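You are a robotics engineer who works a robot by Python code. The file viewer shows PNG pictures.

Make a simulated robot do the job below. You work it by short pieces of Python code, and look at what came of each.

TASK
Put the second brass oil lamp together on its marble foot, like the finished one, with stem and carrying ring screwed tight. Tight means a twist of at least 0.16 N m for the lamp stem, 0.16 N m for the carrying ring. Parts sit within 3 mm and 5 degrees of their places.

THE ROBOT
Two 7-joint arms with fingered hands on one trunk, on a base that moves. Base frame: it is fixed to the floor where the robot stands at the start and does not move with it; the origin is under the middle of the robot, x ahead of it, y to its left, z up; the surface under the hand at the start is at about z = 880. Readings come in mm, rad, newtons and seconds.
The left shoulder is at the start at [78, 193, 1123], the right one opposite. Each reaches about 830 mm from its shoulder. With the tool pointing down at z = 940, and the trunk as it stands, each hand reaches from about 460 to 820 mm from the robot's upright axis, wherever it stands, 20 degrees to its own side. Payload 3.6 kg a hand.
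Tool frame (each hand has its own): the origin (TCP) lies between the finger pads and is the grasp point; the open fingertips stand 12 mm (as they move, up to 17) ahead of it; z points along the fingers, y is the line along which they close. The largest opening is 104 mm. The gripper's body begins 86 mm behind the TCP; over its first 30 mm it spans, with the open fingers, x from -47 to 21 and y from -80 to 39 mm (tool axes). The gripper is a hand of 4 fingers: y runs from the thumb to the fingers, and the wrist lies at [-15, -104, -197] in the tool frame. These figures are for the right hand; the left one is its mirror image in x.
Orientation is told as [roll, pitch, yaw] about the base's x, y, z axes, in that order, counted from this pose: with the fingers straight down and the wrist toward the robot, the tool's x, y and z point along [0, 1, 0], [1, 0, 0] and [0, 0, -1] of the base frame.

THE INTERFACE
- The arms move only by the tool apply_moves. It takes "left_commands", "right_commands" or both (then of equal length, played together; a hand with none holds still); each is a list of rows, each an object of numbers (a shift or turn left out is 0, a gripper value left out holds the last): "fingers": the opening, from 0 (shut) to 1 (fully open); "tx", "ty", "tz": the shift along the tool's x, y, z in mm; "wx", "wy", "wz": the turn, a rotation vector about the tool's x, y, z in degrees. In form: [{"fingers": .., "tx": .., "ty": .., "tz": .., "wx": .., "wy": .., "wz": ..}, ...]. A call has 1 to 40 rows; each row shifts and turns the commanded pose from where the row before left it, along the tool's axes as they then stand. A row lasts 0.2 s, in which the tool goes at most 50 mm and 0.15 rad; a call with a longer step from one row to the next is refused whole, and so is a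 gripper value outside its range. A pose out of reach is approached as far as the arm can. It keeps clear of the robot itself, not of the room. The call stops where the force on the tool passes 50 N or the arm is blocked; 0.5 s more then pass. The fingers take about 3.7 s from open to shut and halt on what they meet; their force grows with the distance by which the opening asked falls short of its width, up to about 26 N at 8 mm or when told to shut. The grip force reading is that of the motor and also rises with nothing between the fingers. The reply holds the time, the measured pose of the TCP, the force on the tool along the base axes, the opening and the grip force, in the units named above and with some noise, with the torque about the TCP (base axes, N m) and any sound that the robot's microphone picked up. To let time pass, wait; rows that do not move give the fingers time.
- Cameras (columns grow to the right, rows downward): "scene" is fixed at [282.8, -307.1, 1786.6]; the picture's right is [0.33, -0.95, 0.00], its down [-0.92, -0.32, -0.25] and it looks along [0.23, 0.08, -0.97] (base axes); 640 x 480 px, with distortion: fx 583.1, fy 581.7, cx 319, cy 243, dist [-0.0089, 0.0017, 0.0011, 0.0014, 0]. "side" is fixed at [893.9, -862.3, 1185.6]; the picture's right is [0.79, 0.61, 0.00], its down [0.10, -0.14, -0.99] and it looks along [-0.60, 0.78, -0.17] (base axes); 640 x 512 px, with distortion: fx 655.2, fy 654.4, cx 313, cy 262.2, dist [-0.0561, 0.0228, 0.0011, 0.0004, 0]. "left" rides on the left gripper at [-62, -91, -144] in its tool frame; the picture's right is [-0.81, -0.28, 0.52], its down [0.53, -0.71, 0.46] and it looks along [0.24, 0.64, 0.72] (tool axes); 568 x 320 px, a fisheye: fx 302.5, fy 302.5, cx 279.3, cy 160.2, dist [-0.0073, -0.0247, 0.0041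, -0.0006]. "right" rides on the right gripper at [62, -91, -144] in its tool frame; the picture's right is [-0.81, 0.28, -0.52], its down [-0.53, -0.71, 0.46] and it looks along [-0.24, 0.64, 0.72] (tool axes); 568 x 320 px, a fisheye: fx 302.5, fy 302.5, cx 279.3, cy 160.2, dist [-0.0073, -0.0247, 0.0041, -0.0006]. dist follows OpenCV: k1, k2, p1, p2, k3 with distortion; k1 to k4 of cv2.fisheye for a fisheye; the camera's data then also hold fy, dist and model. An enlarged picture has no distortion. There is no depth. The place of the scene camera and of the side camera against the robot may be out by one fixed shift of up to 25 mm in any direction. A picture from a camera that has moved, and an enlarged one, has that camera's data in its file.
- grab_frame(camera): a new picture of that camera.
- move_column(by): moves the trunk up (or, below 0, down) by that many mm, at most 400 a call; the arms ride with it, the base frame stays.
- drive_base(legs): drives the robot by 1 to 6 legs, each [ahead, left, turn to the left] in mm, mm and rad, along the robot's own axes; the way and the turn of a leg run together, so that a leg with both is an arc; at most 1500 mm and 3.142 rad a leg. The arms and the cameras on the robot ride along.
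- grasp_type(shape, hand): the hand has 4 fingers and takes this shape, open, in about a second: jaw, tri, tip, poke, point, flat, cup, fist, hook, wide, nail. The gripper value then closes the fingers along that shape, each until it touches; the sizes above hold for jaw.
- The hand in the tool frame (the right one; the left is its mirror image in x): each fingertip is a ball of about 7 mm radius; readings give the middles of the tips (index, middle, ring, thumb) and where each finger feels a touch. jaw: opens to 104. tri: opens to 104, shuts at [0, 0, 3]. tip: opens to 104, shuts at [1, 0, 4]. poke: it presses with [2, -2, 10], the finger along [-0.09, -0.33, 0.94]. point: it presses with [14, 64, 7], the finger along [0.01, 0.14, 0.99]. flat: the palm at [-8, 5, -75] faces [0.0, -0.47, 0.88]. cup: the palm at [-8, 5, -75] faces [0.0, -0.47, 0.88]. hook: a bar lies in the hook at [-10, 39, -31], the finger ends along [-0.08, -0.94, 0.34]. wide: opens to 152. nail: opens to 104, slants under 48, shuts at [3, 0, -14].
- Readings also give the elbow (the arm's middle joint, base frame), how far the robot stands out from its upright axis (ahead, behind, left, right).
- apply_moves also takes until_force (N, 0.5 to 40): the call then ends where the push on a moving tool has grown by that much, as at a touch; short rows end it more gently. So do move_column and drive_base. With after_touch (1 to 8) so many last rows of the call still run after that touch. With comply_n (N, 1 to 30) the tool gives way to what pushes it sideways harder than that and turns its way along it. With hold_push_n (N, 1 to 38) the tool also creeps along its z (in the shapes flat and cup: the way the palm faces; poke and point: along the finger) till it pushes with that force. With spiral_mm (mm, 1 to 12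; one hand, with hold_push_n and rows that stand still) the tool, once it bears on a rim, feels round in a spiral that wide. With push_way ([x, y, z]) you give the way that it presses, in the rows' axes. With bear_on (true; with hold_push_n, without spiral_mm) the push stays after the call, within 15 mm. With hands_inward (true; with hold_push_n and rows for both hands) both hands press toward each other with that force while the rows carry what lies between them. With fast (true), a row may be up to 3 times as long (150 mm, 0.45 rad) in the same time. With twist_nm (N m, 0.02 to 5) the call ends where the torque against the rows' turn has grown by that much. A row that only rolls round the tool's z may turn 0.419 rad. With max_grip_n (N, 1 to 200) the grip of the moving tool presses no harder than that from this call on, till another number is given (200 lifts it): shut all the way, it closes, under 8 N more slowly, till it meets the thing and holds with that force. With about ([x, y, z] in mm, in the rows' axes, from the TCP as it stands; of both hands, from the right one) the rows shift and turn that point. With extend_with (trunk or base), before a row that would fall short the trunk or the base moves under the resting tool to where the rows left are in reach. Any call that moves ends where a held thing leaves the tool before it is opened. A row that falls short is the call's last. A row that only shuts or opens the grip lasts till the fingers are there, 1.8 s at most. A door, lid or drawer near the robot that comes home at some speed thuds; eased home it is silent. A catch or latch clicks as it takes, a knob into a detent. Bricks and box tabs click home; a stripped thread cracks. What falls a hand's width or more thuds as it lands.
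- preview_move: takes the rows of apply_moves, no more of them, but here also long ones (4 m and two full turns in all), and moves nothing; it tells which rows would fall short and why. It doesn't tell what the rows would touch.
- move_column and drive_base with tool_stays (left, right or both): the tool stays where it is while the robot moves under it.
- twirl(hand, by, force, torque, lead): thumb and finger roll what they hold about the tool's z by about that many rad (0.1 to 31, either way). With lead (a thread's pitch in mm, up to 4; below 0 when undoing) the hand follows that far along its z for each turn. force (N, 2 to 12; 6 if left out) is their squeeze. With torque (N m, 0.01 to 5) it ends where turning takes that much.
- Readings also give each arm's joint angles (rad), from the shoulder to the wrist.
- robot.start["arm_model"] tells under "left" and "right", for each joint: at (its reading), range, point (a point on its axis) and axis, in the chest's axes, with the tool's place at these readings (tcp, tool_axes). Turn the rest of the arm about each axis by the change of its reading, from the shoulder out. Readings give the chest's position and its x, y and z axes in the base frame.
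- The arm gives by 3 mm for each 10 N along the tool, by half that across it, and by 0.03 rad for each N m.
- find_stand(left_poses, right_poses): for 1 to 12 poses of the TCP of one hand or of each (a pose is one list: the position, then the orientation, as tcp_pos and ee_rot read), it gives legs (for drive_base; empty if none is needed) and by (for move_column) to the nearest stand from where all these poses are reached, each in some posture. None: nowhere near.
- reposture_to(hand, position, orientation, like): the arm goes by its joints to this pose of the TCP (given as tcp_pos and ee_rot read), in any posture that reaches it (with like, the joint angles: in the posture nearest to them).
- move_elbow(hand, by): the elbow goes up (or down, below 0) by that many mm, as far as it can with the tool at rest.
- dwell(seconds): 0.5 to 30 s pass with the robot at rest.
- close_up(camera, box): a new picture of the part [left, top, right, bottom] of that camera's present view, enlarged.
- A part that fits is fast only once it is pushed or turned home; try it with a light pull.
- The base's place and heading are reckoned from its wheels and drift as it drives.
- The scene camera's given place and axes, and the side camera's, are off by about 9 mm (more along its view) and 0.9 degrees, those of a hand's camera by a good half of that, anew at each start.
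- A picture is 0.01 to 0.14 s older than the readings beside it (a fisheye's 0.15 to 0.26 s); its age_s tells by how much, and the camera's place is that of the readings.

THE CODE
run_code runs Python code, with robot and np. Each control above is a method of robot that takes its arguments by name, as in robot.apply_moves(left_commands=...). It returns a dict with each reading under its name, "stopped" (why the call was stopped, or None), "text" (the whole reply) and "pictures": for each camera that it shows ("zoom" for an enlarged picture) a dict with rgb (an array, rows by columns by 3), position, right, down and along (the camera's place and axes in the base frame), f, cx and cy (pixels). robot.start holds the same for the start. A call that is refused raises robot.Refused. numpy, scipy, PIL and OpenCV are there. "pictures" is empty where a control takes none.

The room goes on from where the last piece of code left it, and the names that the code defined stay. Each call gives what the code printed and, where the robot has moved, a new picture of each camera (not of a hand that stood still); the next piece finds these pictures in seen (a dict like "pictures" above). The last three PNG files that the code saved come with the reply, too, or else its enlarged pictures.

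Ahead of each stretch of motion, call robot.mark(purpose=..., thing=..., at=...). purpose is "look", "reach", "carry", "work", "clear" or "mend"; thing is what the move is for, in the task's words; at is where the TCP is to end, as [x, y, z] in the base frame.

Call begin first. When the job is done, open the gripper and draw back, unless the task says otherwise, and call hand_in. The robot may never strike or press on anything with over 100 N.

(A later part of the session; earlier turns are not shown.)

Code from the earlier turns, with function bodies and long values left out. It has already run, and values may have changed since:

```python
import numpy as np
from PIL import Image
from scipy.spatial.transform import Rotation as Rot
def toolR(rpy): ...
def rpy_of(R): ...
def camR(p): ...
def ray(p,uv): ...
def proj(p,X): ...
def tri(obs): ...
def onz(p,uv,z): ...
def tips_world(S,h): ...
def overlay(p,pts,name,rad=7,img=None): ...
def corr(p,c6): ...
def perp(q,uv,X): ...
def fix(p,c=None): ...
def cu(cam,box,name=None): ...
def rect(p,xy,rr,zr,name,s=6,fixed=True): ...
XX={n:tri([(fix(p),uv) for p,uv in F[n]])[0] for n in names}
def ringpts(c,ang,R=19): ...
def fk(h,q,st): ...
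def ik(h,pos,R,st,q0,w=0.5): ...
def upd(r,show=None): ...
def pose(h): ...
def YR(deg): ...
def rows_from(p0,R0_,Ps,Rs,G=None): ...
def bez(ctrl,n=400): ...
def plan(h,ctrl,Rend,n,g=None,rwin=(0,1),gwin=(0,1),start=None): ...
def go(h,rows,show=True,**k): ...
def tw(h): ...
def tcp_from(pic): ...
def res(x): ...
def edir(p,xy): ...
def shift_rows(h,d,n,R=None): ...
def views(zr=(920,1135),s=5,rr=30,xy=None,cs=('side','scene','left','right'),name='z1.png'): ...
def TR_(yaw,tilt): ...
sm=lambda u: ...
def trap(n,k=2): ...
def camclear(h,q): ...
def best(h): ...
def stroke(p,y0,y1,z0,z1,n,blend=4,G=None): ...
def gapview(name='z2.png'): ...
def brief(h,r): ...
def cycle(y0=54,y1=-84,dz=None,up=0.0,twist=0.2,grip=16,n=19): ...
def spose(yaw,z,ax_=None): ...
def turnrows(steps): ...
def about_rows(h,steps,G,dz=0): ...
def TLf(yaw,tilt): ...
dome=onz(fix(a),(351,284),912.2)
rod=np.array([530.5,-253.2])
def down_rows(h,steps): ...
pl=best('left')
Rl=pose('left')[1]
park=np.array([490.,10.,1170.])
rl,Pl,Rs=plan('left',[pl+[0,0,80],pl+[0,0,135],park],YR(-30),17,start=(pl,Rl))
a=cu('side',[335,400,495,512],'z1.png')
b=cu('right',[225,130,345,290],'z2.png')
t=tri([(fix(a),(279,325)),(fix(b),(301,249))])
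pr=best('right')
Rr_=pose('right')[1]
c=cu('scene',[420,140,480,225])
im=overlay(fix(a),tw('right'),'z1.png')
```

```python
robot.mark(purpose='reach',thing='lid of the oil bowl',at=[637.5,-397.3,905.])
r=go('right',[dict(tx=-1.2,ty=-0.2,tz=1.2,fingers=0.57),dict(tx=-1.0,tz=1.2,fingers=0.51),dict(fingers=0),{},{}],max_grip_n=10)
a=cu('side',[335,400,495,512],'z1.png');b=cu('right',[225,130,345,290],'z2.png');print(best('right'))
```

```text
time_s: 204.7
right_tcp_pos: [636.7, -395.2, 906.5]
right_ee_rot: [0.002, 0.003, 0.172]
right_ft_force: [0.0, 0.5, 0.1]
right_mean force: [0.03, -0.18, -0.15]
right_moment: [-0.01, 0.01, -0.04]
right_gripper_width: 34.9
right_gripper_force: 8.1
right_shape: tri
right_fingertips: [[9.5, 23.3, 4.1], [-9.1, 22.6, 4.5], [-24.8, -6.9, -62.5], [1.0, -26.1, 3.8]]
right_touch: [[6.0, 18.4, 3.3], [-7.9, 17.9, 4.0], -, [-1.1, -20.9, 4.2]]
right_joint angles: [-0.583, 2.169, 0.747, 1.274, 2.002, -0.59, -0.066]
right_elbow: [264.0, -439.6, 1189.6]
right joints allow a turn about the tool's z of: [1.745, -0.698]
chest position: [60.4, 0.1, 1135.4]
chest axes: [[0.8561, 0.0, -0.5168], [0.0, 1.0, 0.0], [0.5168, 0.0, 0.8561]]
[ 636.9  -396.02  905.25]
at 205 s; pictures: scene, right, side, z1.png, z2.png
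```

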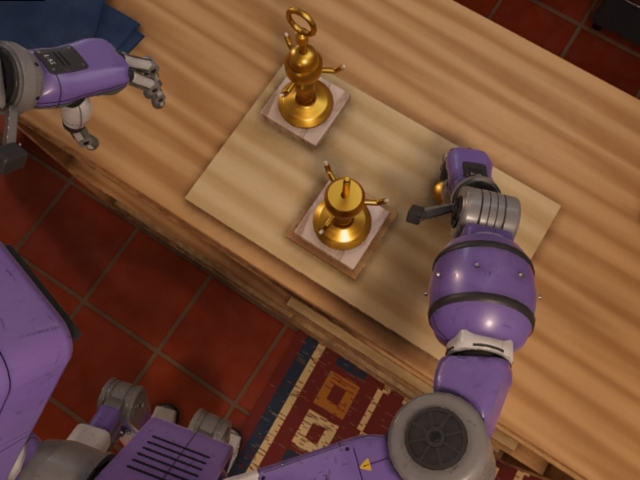

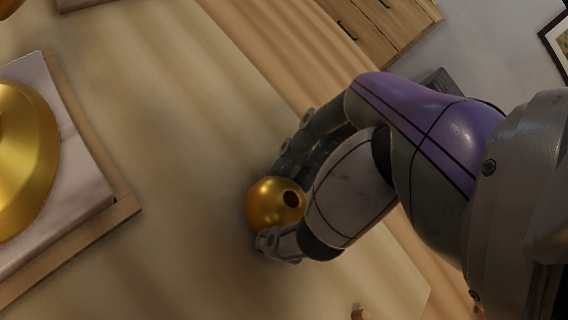

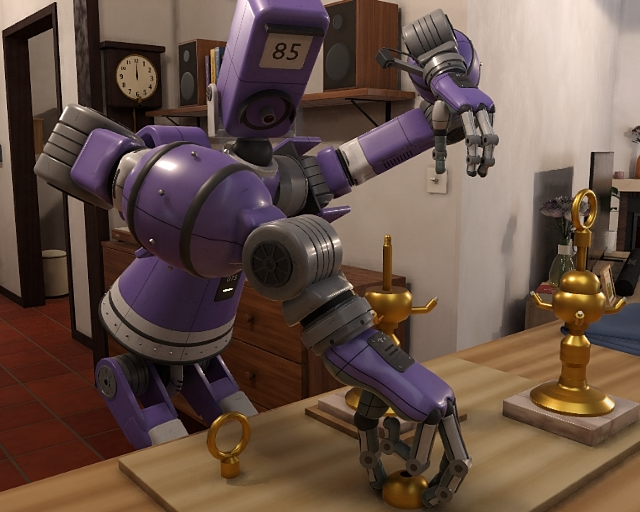

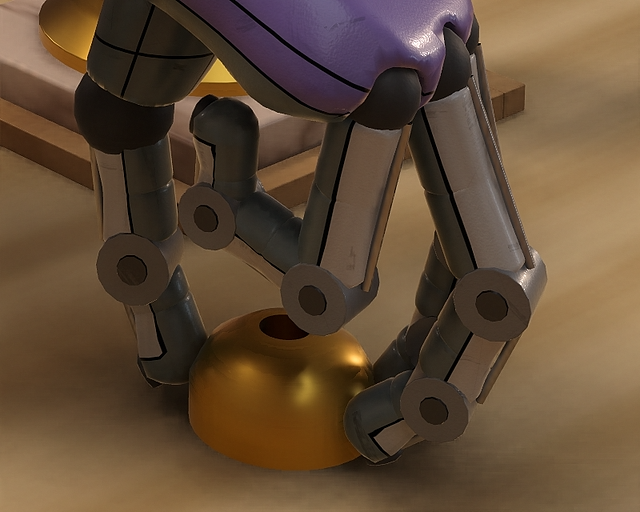

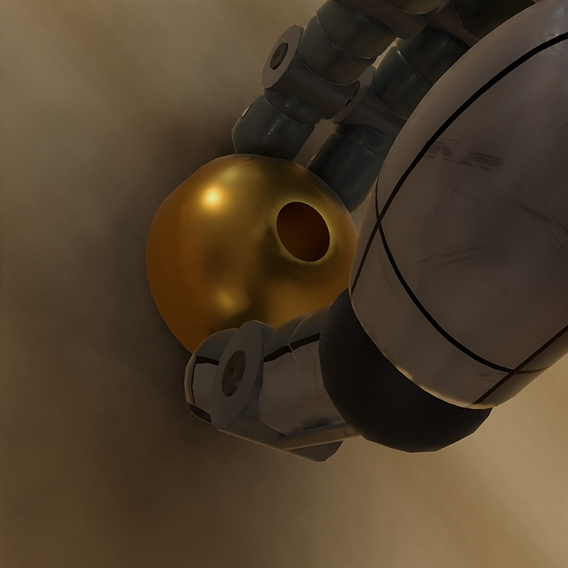

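```python
b0=b;pr=best('right');Rr_=pose('right')[1];Gd=np.array([-0.8,-0.7,14.5])
R2=YR(45);tr=np.array([*rod,1108.5])-R2@Gd
rr,Pr,Rs=plan('right',[pr+[0,0,60],[605,-375,1140],[tr[0],tr[1],1142],tr],R2,20,rwin=(0.3,0.9),start=(pr,Rr_));print(Pr.round())
print(robot.preview_move(right_commands=rr)['text'])
robot.mark(purpose='carry',thing='lid of the oil bowl',at=[float(tr[0]),float(tr[1]),1056.])
r=go('right',rr+[{},{}]);print(best('right'),tr)
V=views((1080,1145),7,28,xy=rod,cs=('side','scene','right'))
b=cu('right',[225,130,345,290]);Image.fromarray(np.hstack([b0['rgb'],b['rgb']])).save('z2.png')
```

```text
[[ 637. -396.  908.]
 [ 637. -396.  915.]
 [ 636. -396.  927.]
 [ 636. -395.  943.]
 [ 634. -394.  962.]
 [ 632. -392.  984.]
 [ 628. -390. 1008.]
 [ 624. -388. 1033.]
 [ 620. -385. 1059.]
 [ 613. -379. 1085.]
 [ 605. -369. 1109.]
 [ 593. -353. 1127.]
 [ 580. -334. 1138.]
 [ 568. -314. 1141.]
 [ 557. -295. 1141.]
 [ 547. -279. 1139.]
 [ 539. -266. 1136.]
 [ 533. -256. 1132.]
 [ 531. -252. 1126.]
 [ 530. -252. 1123.]]
every row is in reach
right fingertips at the last pose, as now bent (base frame): [[541.0, -230.0, 1120.0], [554.0, -243.0, 1120.0], [544.0, -275.0, 1188.0], [513.0, -271.0, 1121.0]]
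time_s: 209.3
right_tcp_pos: [531.1, -253.4, 1123.3]
right_ee_rot: [-0.001, 0.0, 0.785]
right_ft_force: [-0.1, -0.7, -0.4]
right_mean force: [0.12, 0.15, -0.41]
right_moment: [-0.03, -0.01, -0.03]
right_gripper_width: 33.1
right_gripper_force: 9.5
right_shape: tri
right_fingertips: [[9.5, 23.3, 4.1], [-9.1, 22.6, 4.5], [-24.0, -5.0, -65.1], [1.0, -26.1, 3.8]]
right_touch: [[6.2, 20.2, 4.5], [-7.5, 18.0, 4.3], -, [-1.6, -21.3, 4.5]]
right_joint angles: [-0.134, 2.124, 0.963, 1.604, 2.204, -1.131, -0.326]
right_elbow: [204.3, -446.0, 1258.4]
right joints allow a turn about the tool's z of: [2.269, -1.396]
chest position: [60.4, 0.1, 1135.3]
chest axes: [[0.8561, 0.0, -0.5168], [0.0, 1.0, 0.0], [0.5168, 0.0, 0.8561]]
[ 530.6  -252.58 1123.76] [ 530.43 -252.14 1123.  ]
side [0.86 0.51]
scene [ 0.22 -0.98]
right [ 0.22 -0.98]
at 209 s; pictures: scene, right, side, z1.png, z2.png
```

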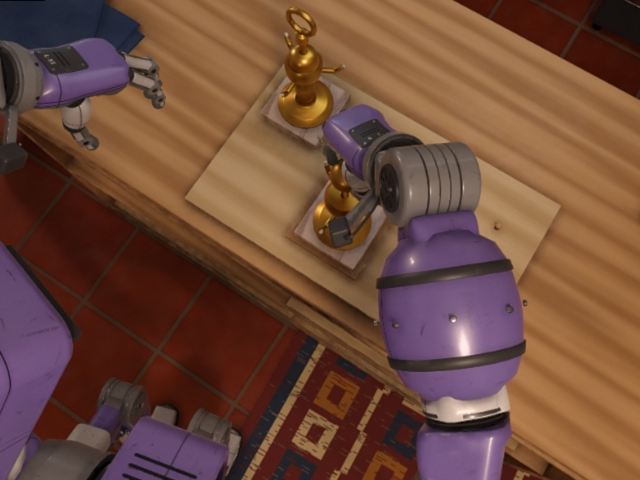

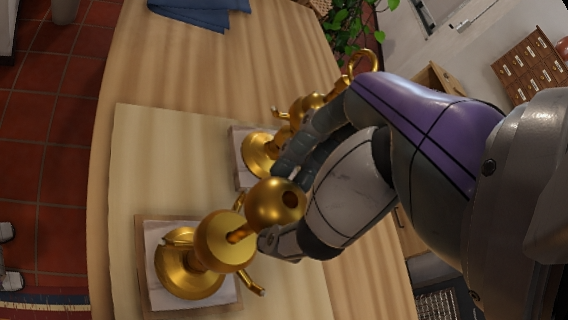

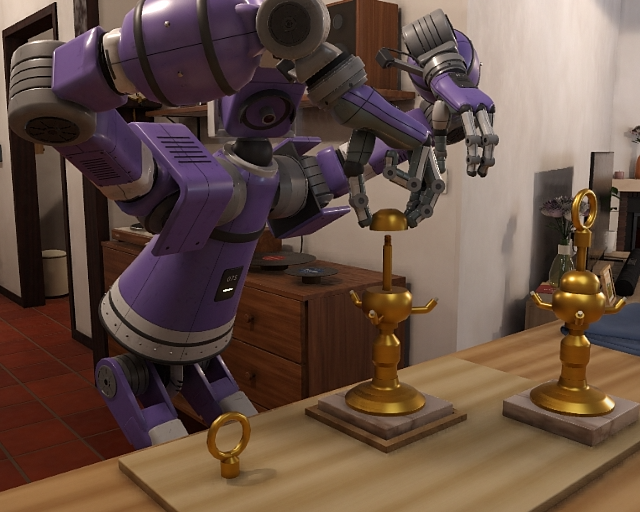

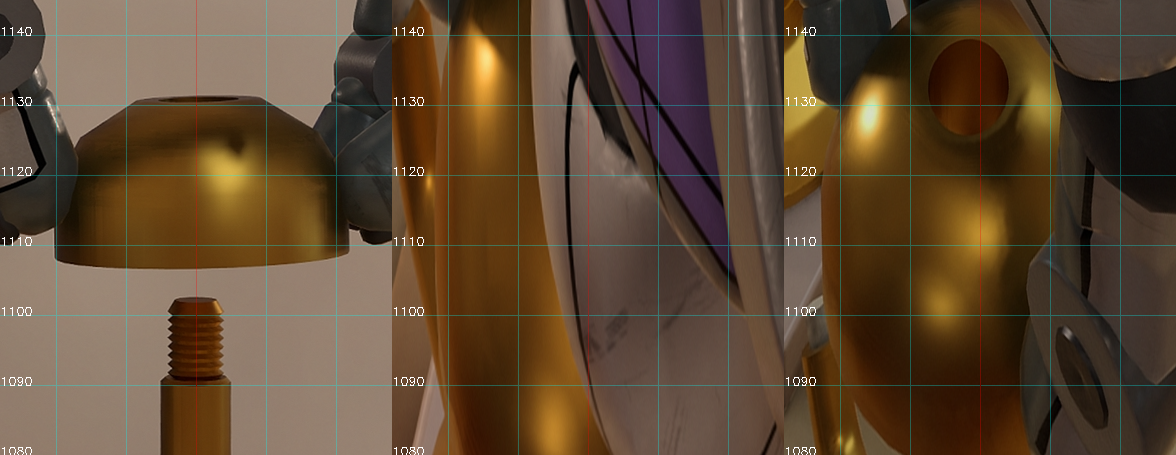

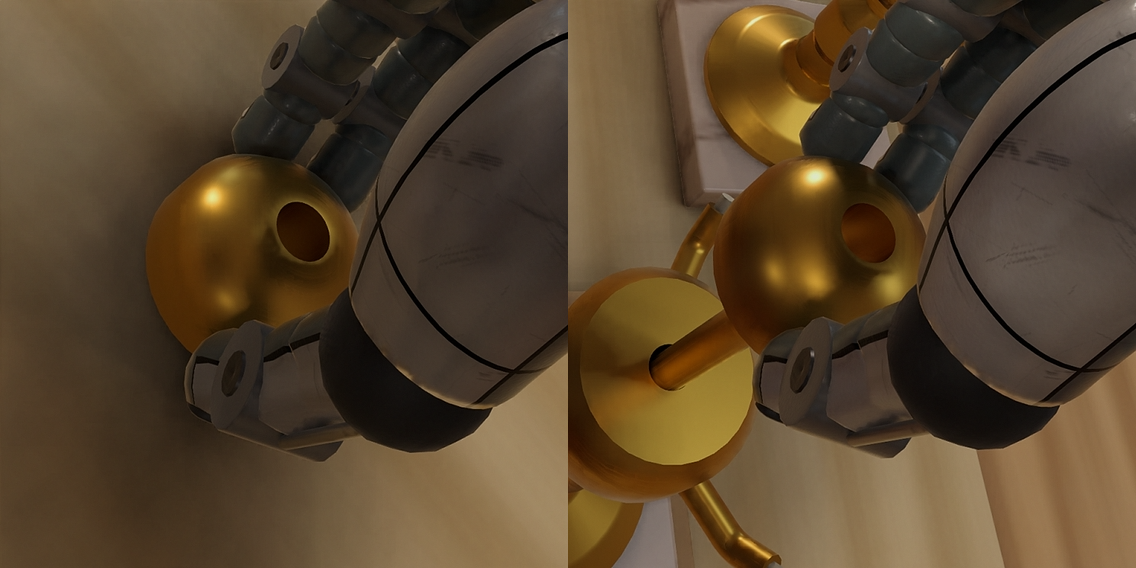

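```python
rows=shift_rows('right',[-0.5,-1.0,-3],3)+down_rows('right',[2,2.5,2.5,3,3,2.5,2.5,3,4]+[5]*6+[4,3,2]+[1.2]*5)
r=go('right',rows,until_force=3);print(best('right'))
V=views((1020,1110),7,28,xy=rod,cs=('side','scene','right'))
```

```text
time_s: 214.2
right_tcp_pos: [529.8, -252.9, 1059.7]
right_ee_rot: [-0.001, 0.002, 0.785]
right_ft_force: [0.8, -0.6, 1.0]
right_moment: [-0.04, 0.03, 0.02]
right_gripper_width: 31.4
right_gripper_force: 10.4
right_shape: tri
right_fingertips: [[9.0, 22.3, 4.4], [-10.1, 22.2, 5.4], [-24.0, -5.0, -65.1], [-0.3, -24.7, 3.4]]
right_touch: [[6.3, 16.9, 5.1], [-9.3, 17.9, 5.7], -, [-1.5, -19.3, 5.7]]
right_joint angles: [-0.201, 2.061, 0.901, 1.723, 2.124, -0.988, -0.316]
right_elbow: [203.6, -455.6, 1238.9]
right joints allow a turn about the tool's z of: [2.443, -1.571]
chest position: [60.3, 0.1, 1135.3]
chest axes: [[0.8561, 0.0, -0.5168], [0.0, 1.0, 0.0], [0.5168, 0.0, 0.8561]]
stopped in row 22 (right hand): the force on the tool changed by as much as was asked; the commanded pose now lies on the row's line, as far along as the tool got
[ 529.58 -252.82 1059.33]
side [0.86 0.51]
scene [ 0.22 -0.98]
right [ 0.23 -0.97]
at 214 s; pictures: scene, right, side, z1.png
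```

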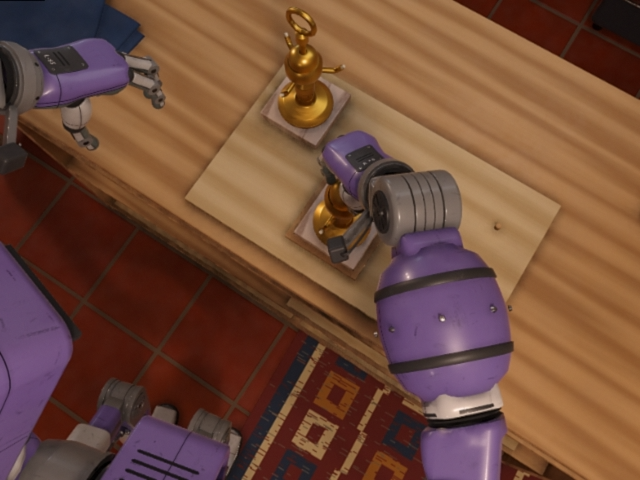

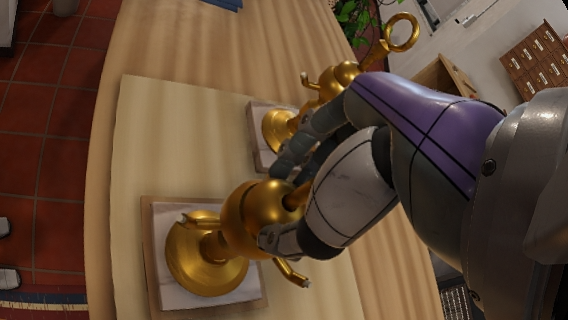

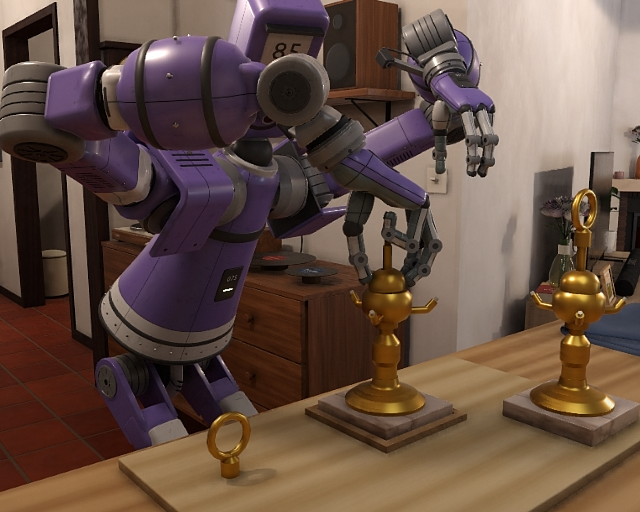

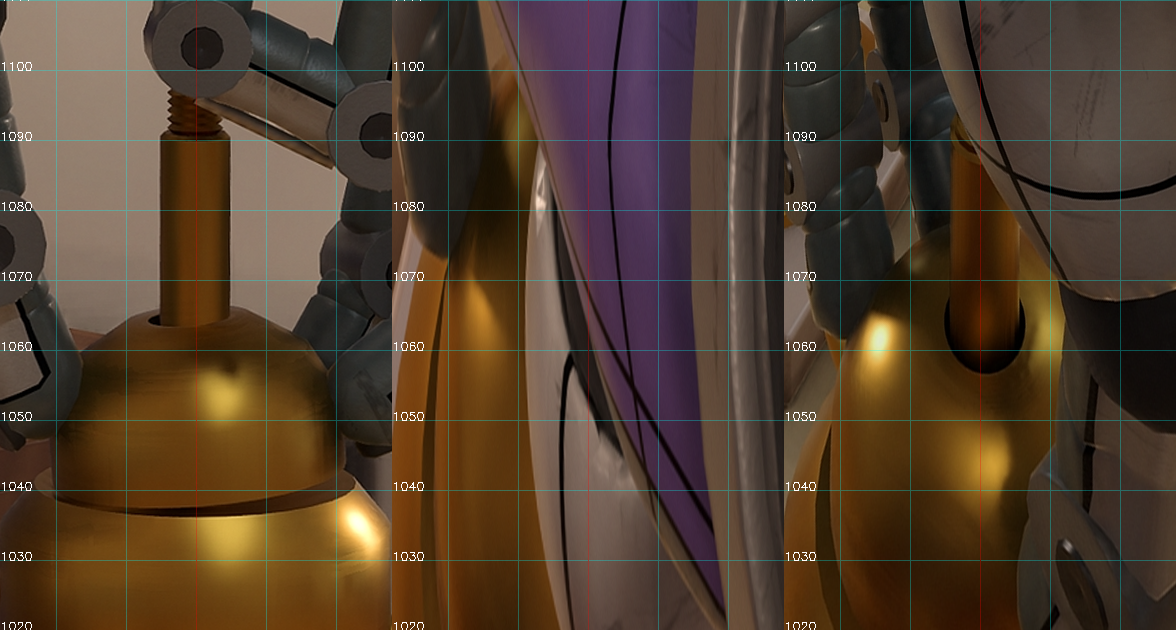

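```python
pr=best('right');Rr_=pose('right')[1]
robot.mark(purpose='clear',thing='lid of the oil bowl',at=[float(pr[0]),float(pr[1]),1130.])
r=go('right',[dict(fingers=0.55)]+[dict(w,fingers=0.55+0.09*(i+1)) for i,w in enumerate(shift_rows('right',[0,0,1130-pr[2]],5))],False);brief('right',r)
ring=XX['ring'].copy();R3=YR(-13);Gr=np.array([-2,-0.8,0]);tr=np.array([*ring[:2],975.])-R3@Gr
robot.mark(purpose='reach',thing='carrying ring',at=[float(tr[0]),float(tr[1]),905.])
upd(robot.grasp_type(shape='jaw',hand='right'))
pr=best('right');Rr_=pose('right')[1]
rr,Pr,Rs=plan('right',[[500,-400,1135],[tr[0],tr[1],1040],tr],R3,16,g=(1,0.42),rwin=(0.05,0.85),gwin=(0,0.8),start=(pr,Rr_));print(Pr.round())
print(robot.preview_move(right_commands=rr)['text'])
r=go('right',rr);print(best('right'),tr)
V=views((985,1110),5,62,xy=rod,cs=('side','scene'))
g=cu('side',[170,330,300,490],'z2.png');b=cu('right',[200,140,340,290]);overlay(fix(b),ringpts(ring,np.radians(77),20),'z3.png',3.7);overlay(fix(g),ringpts(ring,np.radians(77),20),'z2.png',3.7);
```

```text
216.9 [529.0, -253.5, 1130.3] 45.0 F [-0.6, 0.7, 0.2] M [0.02, 0.01, 0.02] w 97.4 0.0 None []
[[ 528. -257. 1129.]
 [ 527. -267. 1130.]
 [ 524. -281. 1130.]
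 [ 520. -301. 1130.]
 [ 515. -324. 1129.]
 [ 510. -349. 1126.]
 [ 504. -375. 1120.]
 [ 498. -402. 1111.]
 [ 493. -424. 1093.]
 [ 489. -437. 1070.]
 [ 486. -446. 1045.]
 [ 485. -452. 1023.]
 [ 484. -455. 1003.]
 [ 484. -456.  988.]
 [ 484. -456.  978.]
 [ 484. -456.  975.]]
every row is in reach
right fingertips at the last pose, as now bent (base frame): [[543.0, -464.0, 973.0], [541.0, -481.0, 972.0], [529.0, -496.0, 974.0], [428.0, -444.0, 974.0]]
time_s: 221.6
right_tcp_pos: [485.9, -456.8, 975.1]
right_ee_rot: [-0.001, -0.003, -0.226]
right_ft_force: [-0.2, 0.5, -1.2]
right_moment: [0.0, 0.0, -0.03]
right_gripper_width: 42.7
right_gripper_force: 0.0
right_shape: jaw
right_fingertips: [[6.7, 28.8, 4.4], [-10.8, 28.5, 4.1], [-27.0, 28.8, -0.7], [0.5, -29.4, 3.2]]
right_joint angles: [0.148, 1.524, 0.579, 1.895, 1.255, -1.199, 0.56]
right_elbow: [99.9, -506.7, 1118.1]
right joints allow a turn about the tool's z of: [2.967, -2.793]
chest position: [60.4, 0.1, 1135.4]
chest axes: [[0.8561, 0.0, -0.5168], [0.0, 1.0, 0.0], [0.5168, 0.0, 0.8561]]
[ 485.65 -456.6   974.68] [ 483.62 -456.09  975.  ]
side [0.86 0.51]
scene [ 0.22 -0.98]
at 222 s; pictures: scene, right, side, z1.png, z3.png, z2.png
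```

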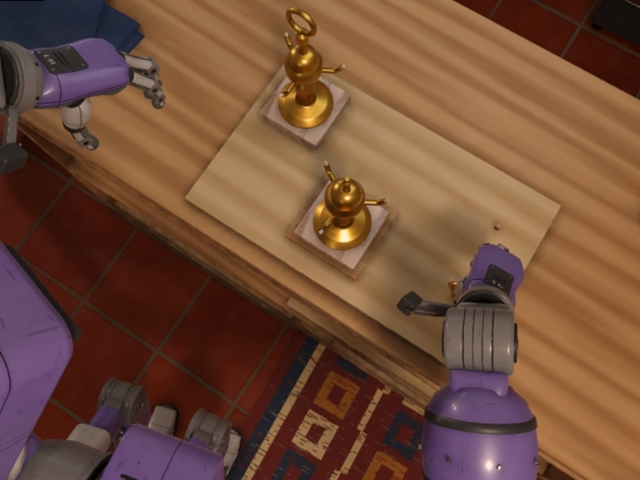

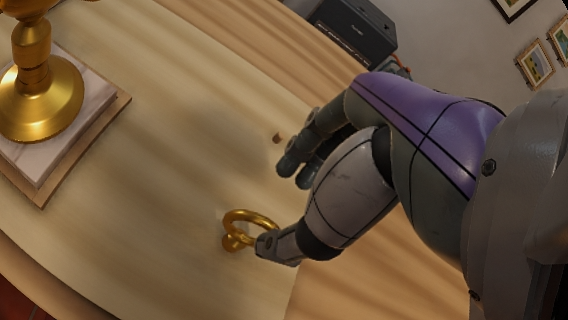

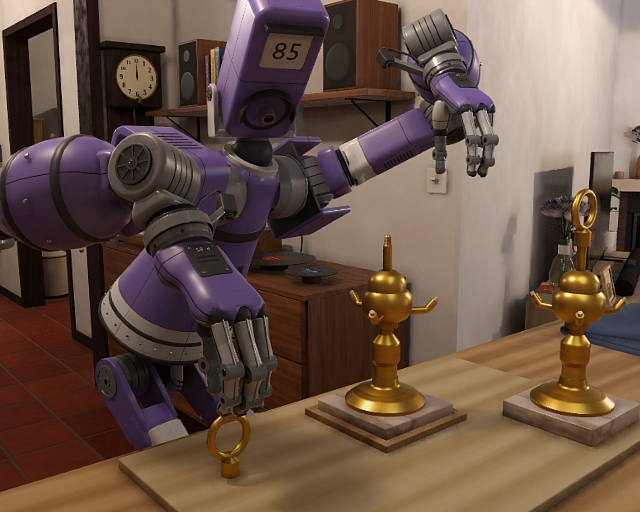

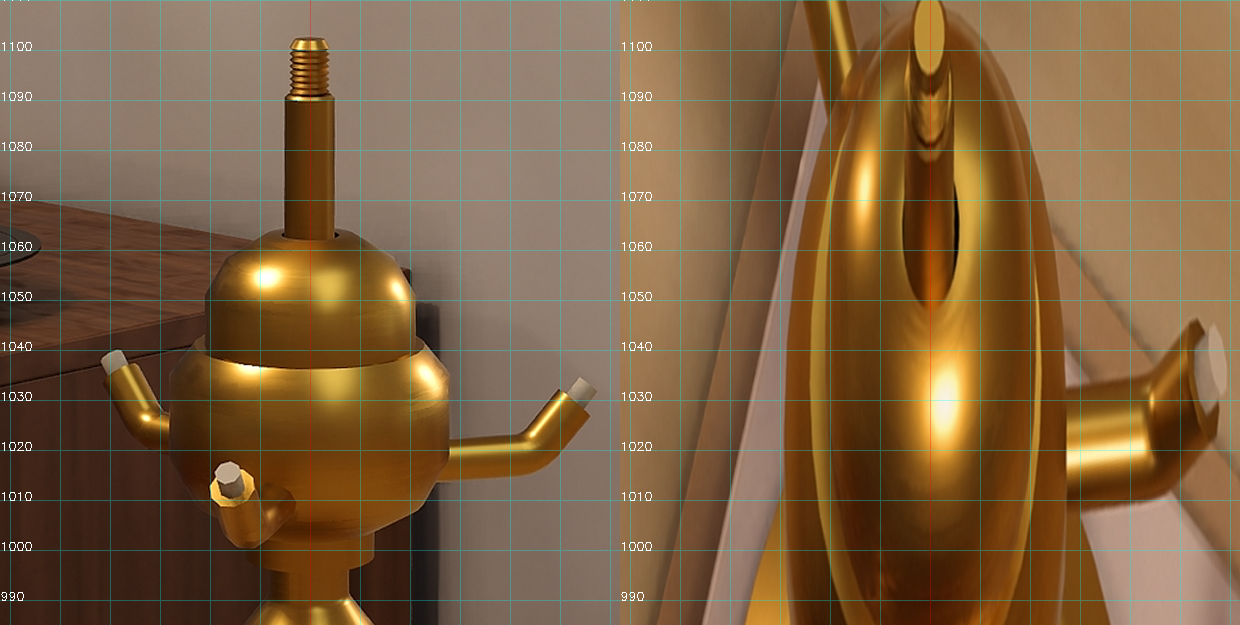

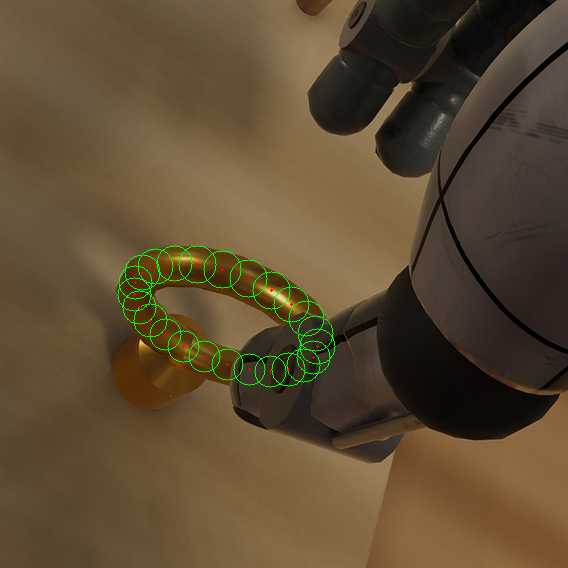

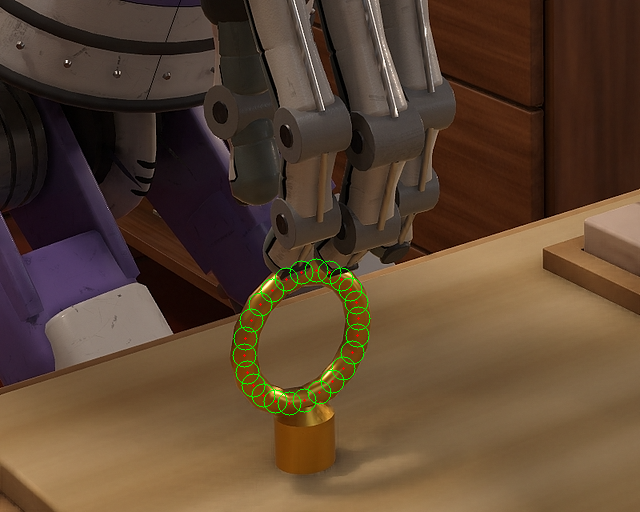

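```python
pr=best('right');tr=np.array([482.2,-457.9,904.6])-R3@Gr
rows=shift_rows('right',tr-pr,8)
for i,w in enumerate(rows): w['fingers']=0.42-0.012*(i+1)
r=go('right',rows,False);brief('right',r);print(best('right'),tr)
e_=tr-best('right')
if np.linalg.norm(e_)<2 and not r['stopped']: r=go('right',[dict(fingers=0),{},{}],max_grip_n=12)
g=cu('side',[180,380,290,500],'z1.png');b=cu('right',[225,130,345,290],'z2.png')
```

```text
223.5 [483.1, -456.9, 905.6] -12.9 F [-0.1, 0.3, -0.1] M [-0.03, -0.01, -0.02] w 33.9 0.1 None []
[ 482.87 -457.01  905.17] [ 483.43 -456.13  904.6 ]
time_s: 225.8
right_tcp_pos: [482.7, -456.9, 905.6]
right_ee_rot: [-0.001, -0.003, -0.226]
right_ft_force: [0.2, 0.1, 0.2]
right_mean force: [-0.48, 0.01, 0.18]
right_moment: [0.0, 0.0, -0.03]
right_gripper_width: 9.1
right_gripper_force: 10.2
right_shape: jaw
right_fingertips: [[5.8, 10.5, 3.7], [-11.1, 10.8, 3.6], [-26.8, 4.6, 0.5], [0.0, -13.9, 2.9]]
right_touch: [[3.9, 5.7, 2.9], [-8.1, 6.3, 3.7], -, [0.4, -8.8, 3.4]]
right_joint angles: [0.019, 1.482, 0.51, 1.915, 1.131, -1.03, 0.623]
right_elbow: [90.6, -503.6, 1103.7]
right joints allow a turn about the tool's z of: [2.967, -2.967]
chest position: [60.5, 0.1, 1135.5]
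chest axes: [[0.8564, 0.0, -0.5164], [0.0, 1.0, 0.0], [0.5164, 0.0, 0.8564]]
at 226 s; pictures: scene, right, side, z1.png, z2.png
```

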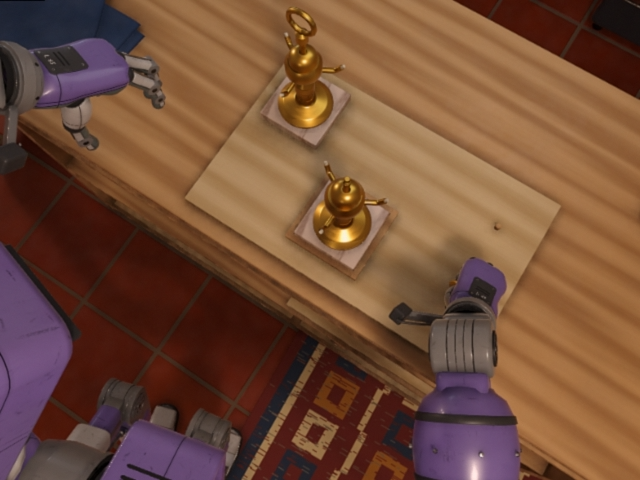

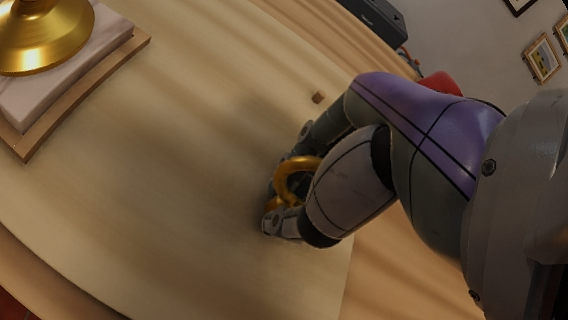

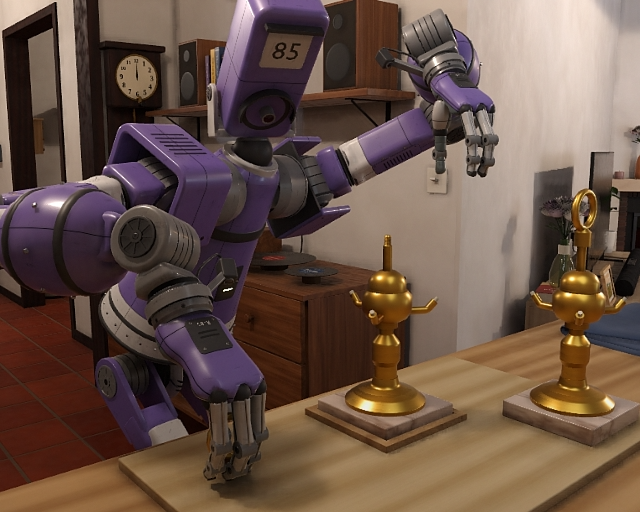

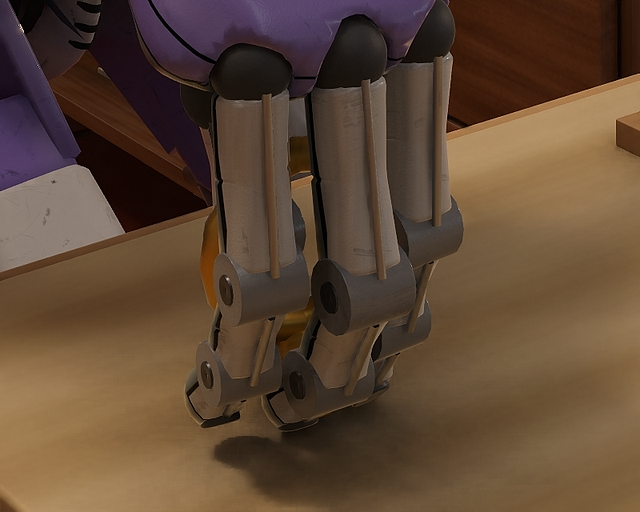

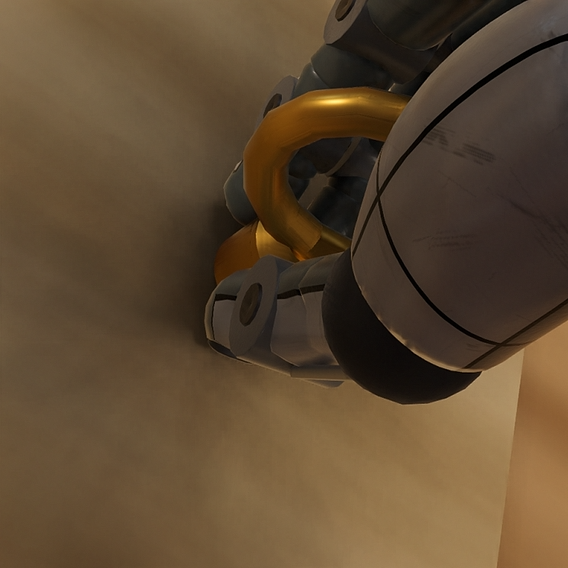

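```python
b0=b;pr=best('right');Rr_=pose('right')[1];Gr=np.array([-1.7,-0.8,15.])
rod=np.array([530.5,-253.2]);R4=YR(8);tr=np.array([*rod,1107.5])-R4@Gr
rr,Pr,Rs=plan('right',[pr+[0,0,70],[492,-420,1140],[tr[0],tr[1],1142],tr],R4,20,rwin=(0.3,0.9),start=(pr,Rr_));print(Pr.round())
print(robot.preview_move(right_commands=rr)['text'])
robot.mark(purpose='carry',thing='carrying ring',at=[float(tr[0]),float(tr[1]),1111.])
r=go('right',rr+[{},{}]);print(best('right'),tr)
V=views((1085,1175),7,28,xy=rod,cs=('side','scene','left','right'))
b=cu('right',[225,130,345,290]);Image.fromarray(np.hstack([b0['rgb'],b['rgb']])).save('z2.png')
```

```text
[[ 482. -457.  908.]
 [ 483. -457.  916.]
 [ 483. -456.  929.]
 [ 483. -455.  946.]
 [ 483. -454.  967.]
 [ 484. -451.  990.]
 [ 485. -447. 1016.]
 [ 486. -442. 1043.]
 [ 488. -435. 1071.]
 [ 491. -423. 1097.]
 [ 496. -404. 1119.]
 [ 501. -379. 1133.]
 [ 507. -353. 1140.]
 [ 513. -328. 1141.]
 [ 519. -305. 1141.]
 [ 523. -285. 1139.]
 [ 527. -269. 1136.]
 [ 530. -257. 1131.]
 [ 531. -252. 1125.]
 [ 531. -251. 1122.]]
every row is in reach
right fingertips at the last pose, as now bent (base frame): [[542.0, -243.0, 1119.0], [543.0, -260.0, 1119.0], [540.0, -277.0, 1123.0], [518.0, -253.0, 1120.0]]
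time_s: 230.4
right_tcp_pos: [531.3, -250.8, 1122.5]
right_ee_rot: [-0.002, 0.005, 0.142]
right_ft_force: [0.2, 0.4, -0.9]
right_mean force: [0.06, -0.06, -0.71]
right_moment: [0.02, -0.03, 0.02]
right_gripper_width: 8.1
right_gripper_force: 11.9
right_shape: jaw
right_fingertips: [[7.0, 10.7, 4.3], [-11.1, 10.8, 3.6], [-26.8, 4.6, 0.5], [1.3, -12.6, 3.6]]
right_touch: [[3.2, 7.3, 4.0], [-8.1, 7.4, 4.4], -, [-0.4, -8.3, 3.6]]
right_joint angles: [0.026, 2.171, 0.843, 1.827, 1.782, -1.096, 0.599]
right_elbow: [190.3, -440.8, 1282.2]
right joints allow a turn about the tool's z of: [1.571, -1.92]
chest position: [60.3, 1.5, 1135.0]
chest axes: [[0.8556, 0.0, -0.5176], [0.0, 1.0, 0.0], [0.5176, 0.0, 0.8556]]
[ 531.61 -250.67 1122.5 ] [ 531.06 -251.41 1122.5 ]
side [0.86 0.51]
scene [ 0.22 -0.98]
left [-0.87 -0.49]
right [-0.43 -0.9 ]
at 230 s; pictures: scene, right, side, z1.png, z2.png
```

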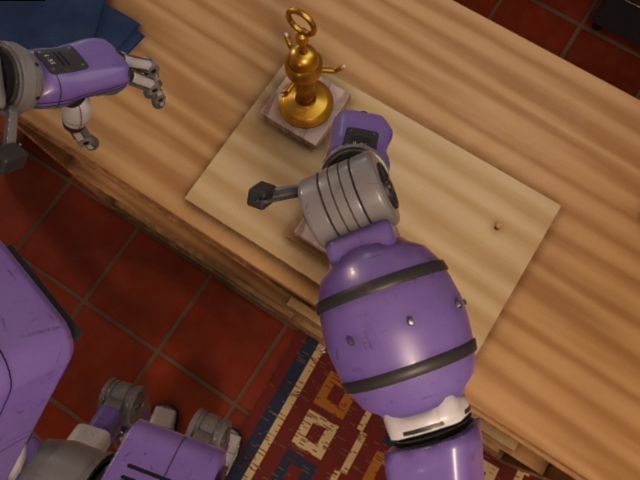

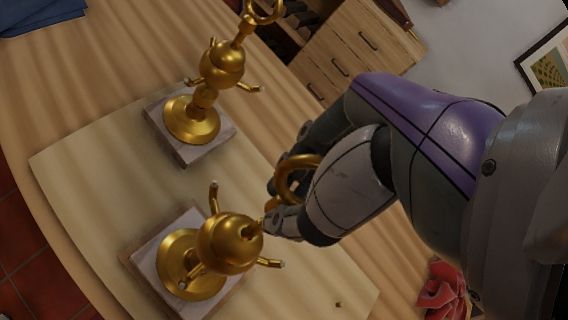

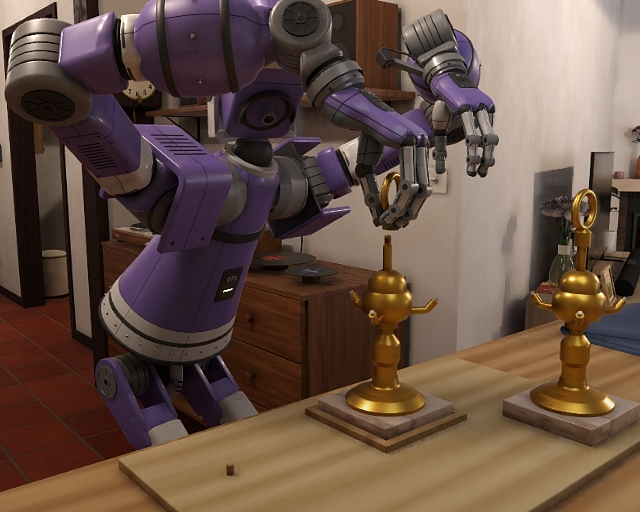

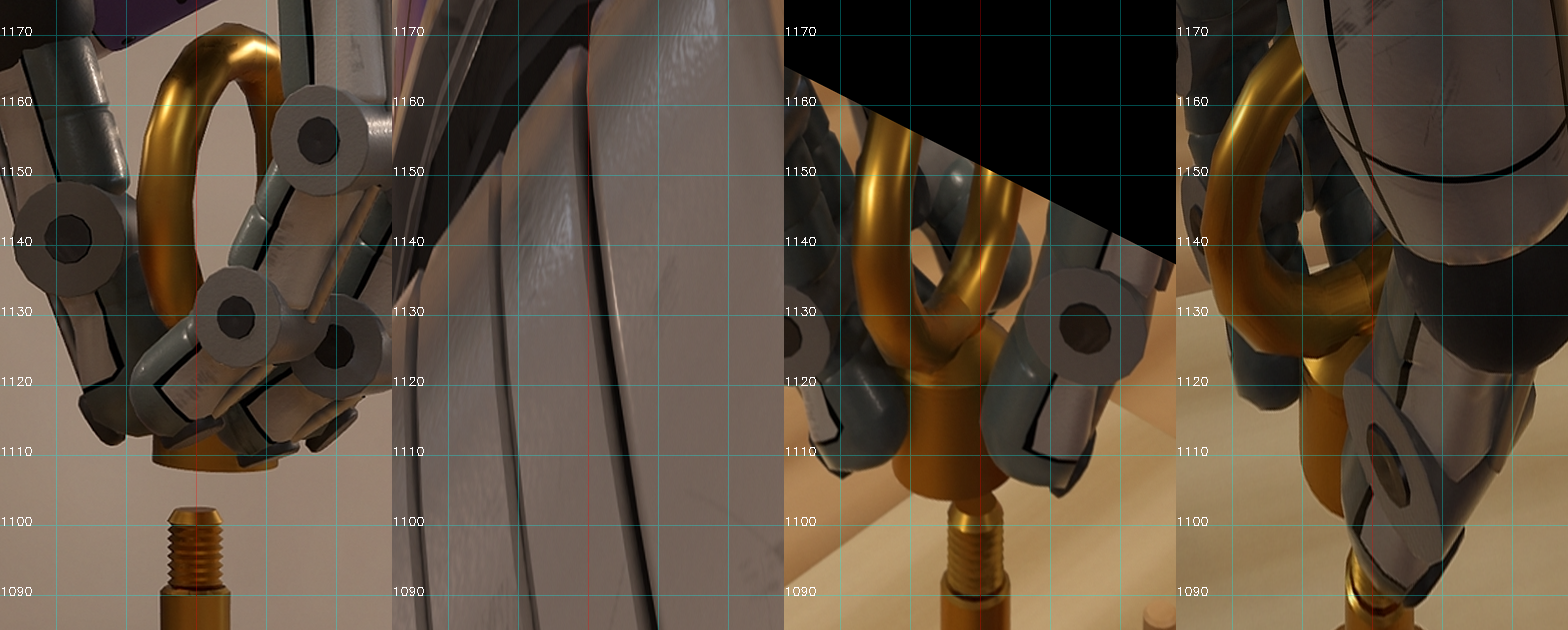

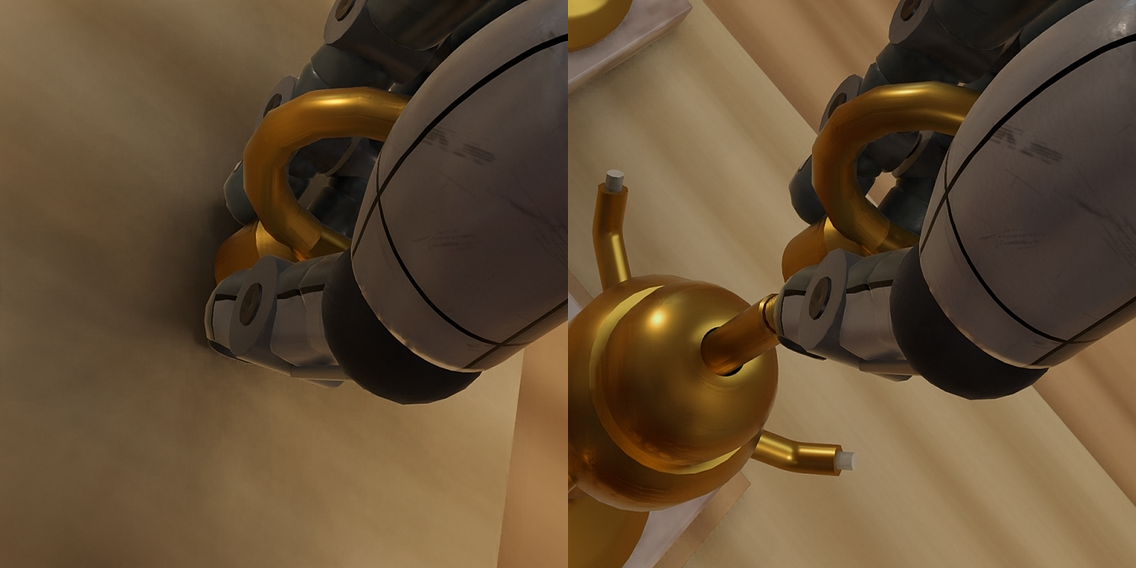

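```python
p,R=pose('right');c_=p+R@Gr;Rn=R@Rot.from_euler('x',-1.6,degrees=True).as_matrix();pn=c_+np.array([-2.3,-1.7,-4.5])-Rn@Gr
rows,_,_=plan('right',[pn],Rn,4,start=(p,R))
r=go('right',rows);print(best('right'))
V=views((1085,1175),7,28,xy=rod,cs=('side','left','right'))
```

```text
time_s: 231.7
right_tcp_pos: [529.2, -253.9, 1118.2]
right_ee_rot: [0.004, -0.023, 0.142]
right_ft_force: [0.2, -0.2, -1.3]
right_moment: [0.03, -0.01, 0.02]
right_gripper_width: 8.5
right_gripper_force: 11.9
right_shape: jaw
right_fingertips: [[5.3, 11.2, 4.1], [-11.1, 10.8, 3.6], [-26.8, 4.6, 0.5], [0.0, -12.7, 2.7]]
right_touch: [[3.5, 7.1, 2.7], [-7.5, 7.5, 4.3], -, [-0.2, -8.1, 3.1]]
right_joint angles: [0.038, 2.138, 0.831, 1.869, 1.745, -1.075, 0.621]
right_elbow: [184.4, -442.7, 1276.7]
right joints allow a turn about the tool's z of: [1.571, -2.094]
chest position: [60.3, 1.5, 1135.0]
chest axes: [[0.8556, 0.0, -0.5176], [0.0, 1.0, 0.0], [0.5176, 0.0, 0.8556]]
[ 529.23 -253.76 1118.27]
side [0.86 0.51]
left [-0.87 -0.49]
right [-0.37 -0.93]
at 232 s; pictures: scene, right, side, z1.png
```

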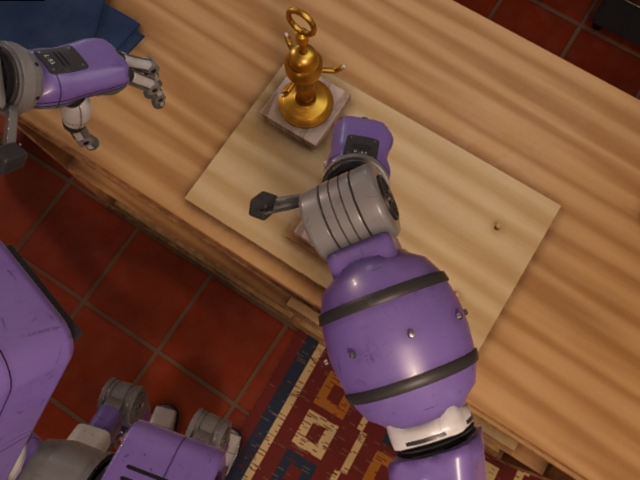

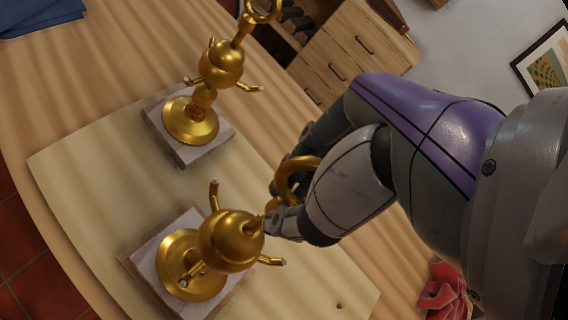

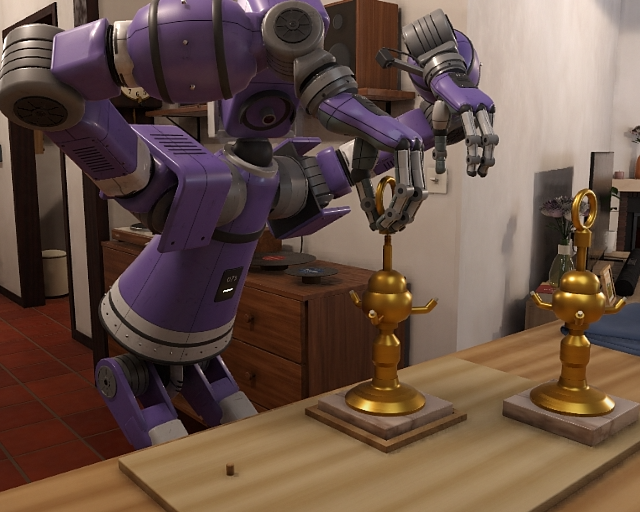

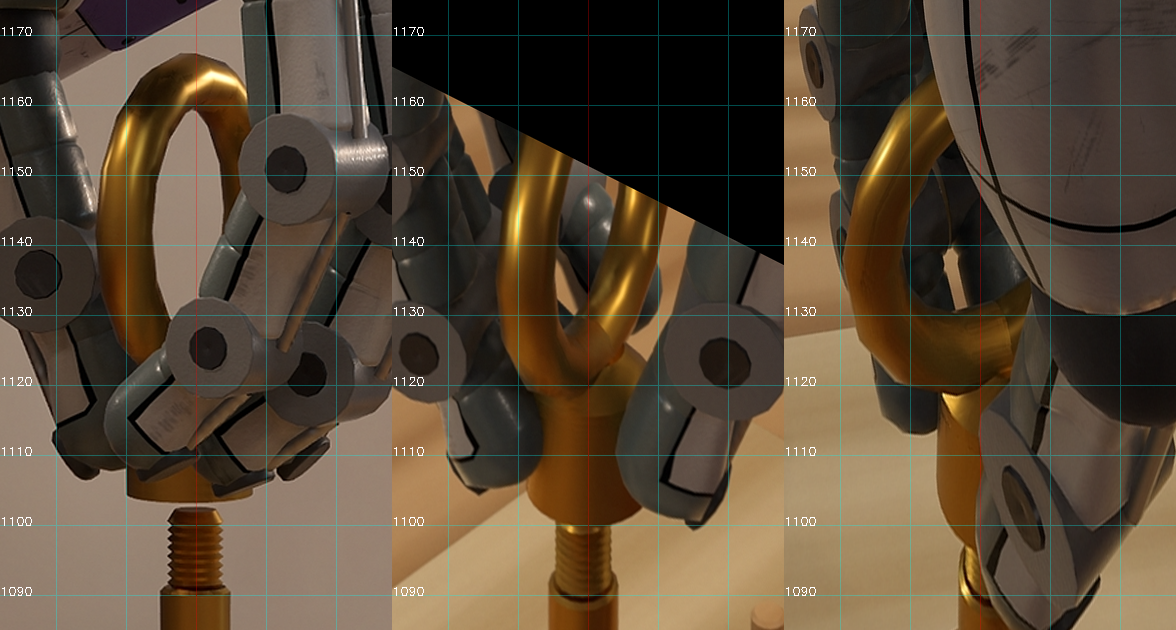

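```python
rows=shift_rows('right',[0.4,0.8,-1.0],2)+down_rows('right',[1.5,1.5,1.5,1.3,1.2,1,1,0.8,0.8,0.8,0.8])
r=go('right',rows,until_force=3.5);print(best('right'))
V=views((1080,1170),7,28,xy=rod,cs=('side','left','right'))
```

```text
time_s: 234.4
right_tcp_pos: [530.2, -251.7, 1109.6]
right_ee_rot: [0.004, -0.023, 0.142]
right_ft_force: [1.0, 0.0, 0.5]
right_moment: [0.02, 0.02, 0.0]
right_gripper_width: 8.8
right_gripper_force: 11.6
right_shape: jaw
right_fingertips: [[5.0, 9.9, 3.1], [-11.1, 10.8, 3.6], [-26.8, 4.6, 0.5], [-0.9, -13.8, 3.2]]
right_touch: [[2.6, 6.0, 3.2], [-8.2, 5.7, 3.8], -, [-1.0, -9.2, 2.7]]
right_joint angles: [0.03, 2.135, 0.82, 1.885, 1.726, -1.056, 0.637]
right_elbow: [186.8, -447.1, 1273.9]
right joints allow a turn about the tool's z of: [1.745, -2.094]
chest position: [60.2, 1.5, 1135.0]
chest axes: [[0.8556, 0.0, -0.5176], [0.0, 1.0, 0.0], [0.5176, 0.0, 0.8556]]
stopped in row 11 (right hand): the force on the tool changed by as much as was asked; the commanded pose now lies on the row's line, as far along as the tool got
[ 529.73 -251.53 1109.3 ]
side [0.86 0.51]
left [-0.87 -0.49]
right [-0.39 -0.92]
at 234 s; pictures: scene, right, side, z1.png
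```

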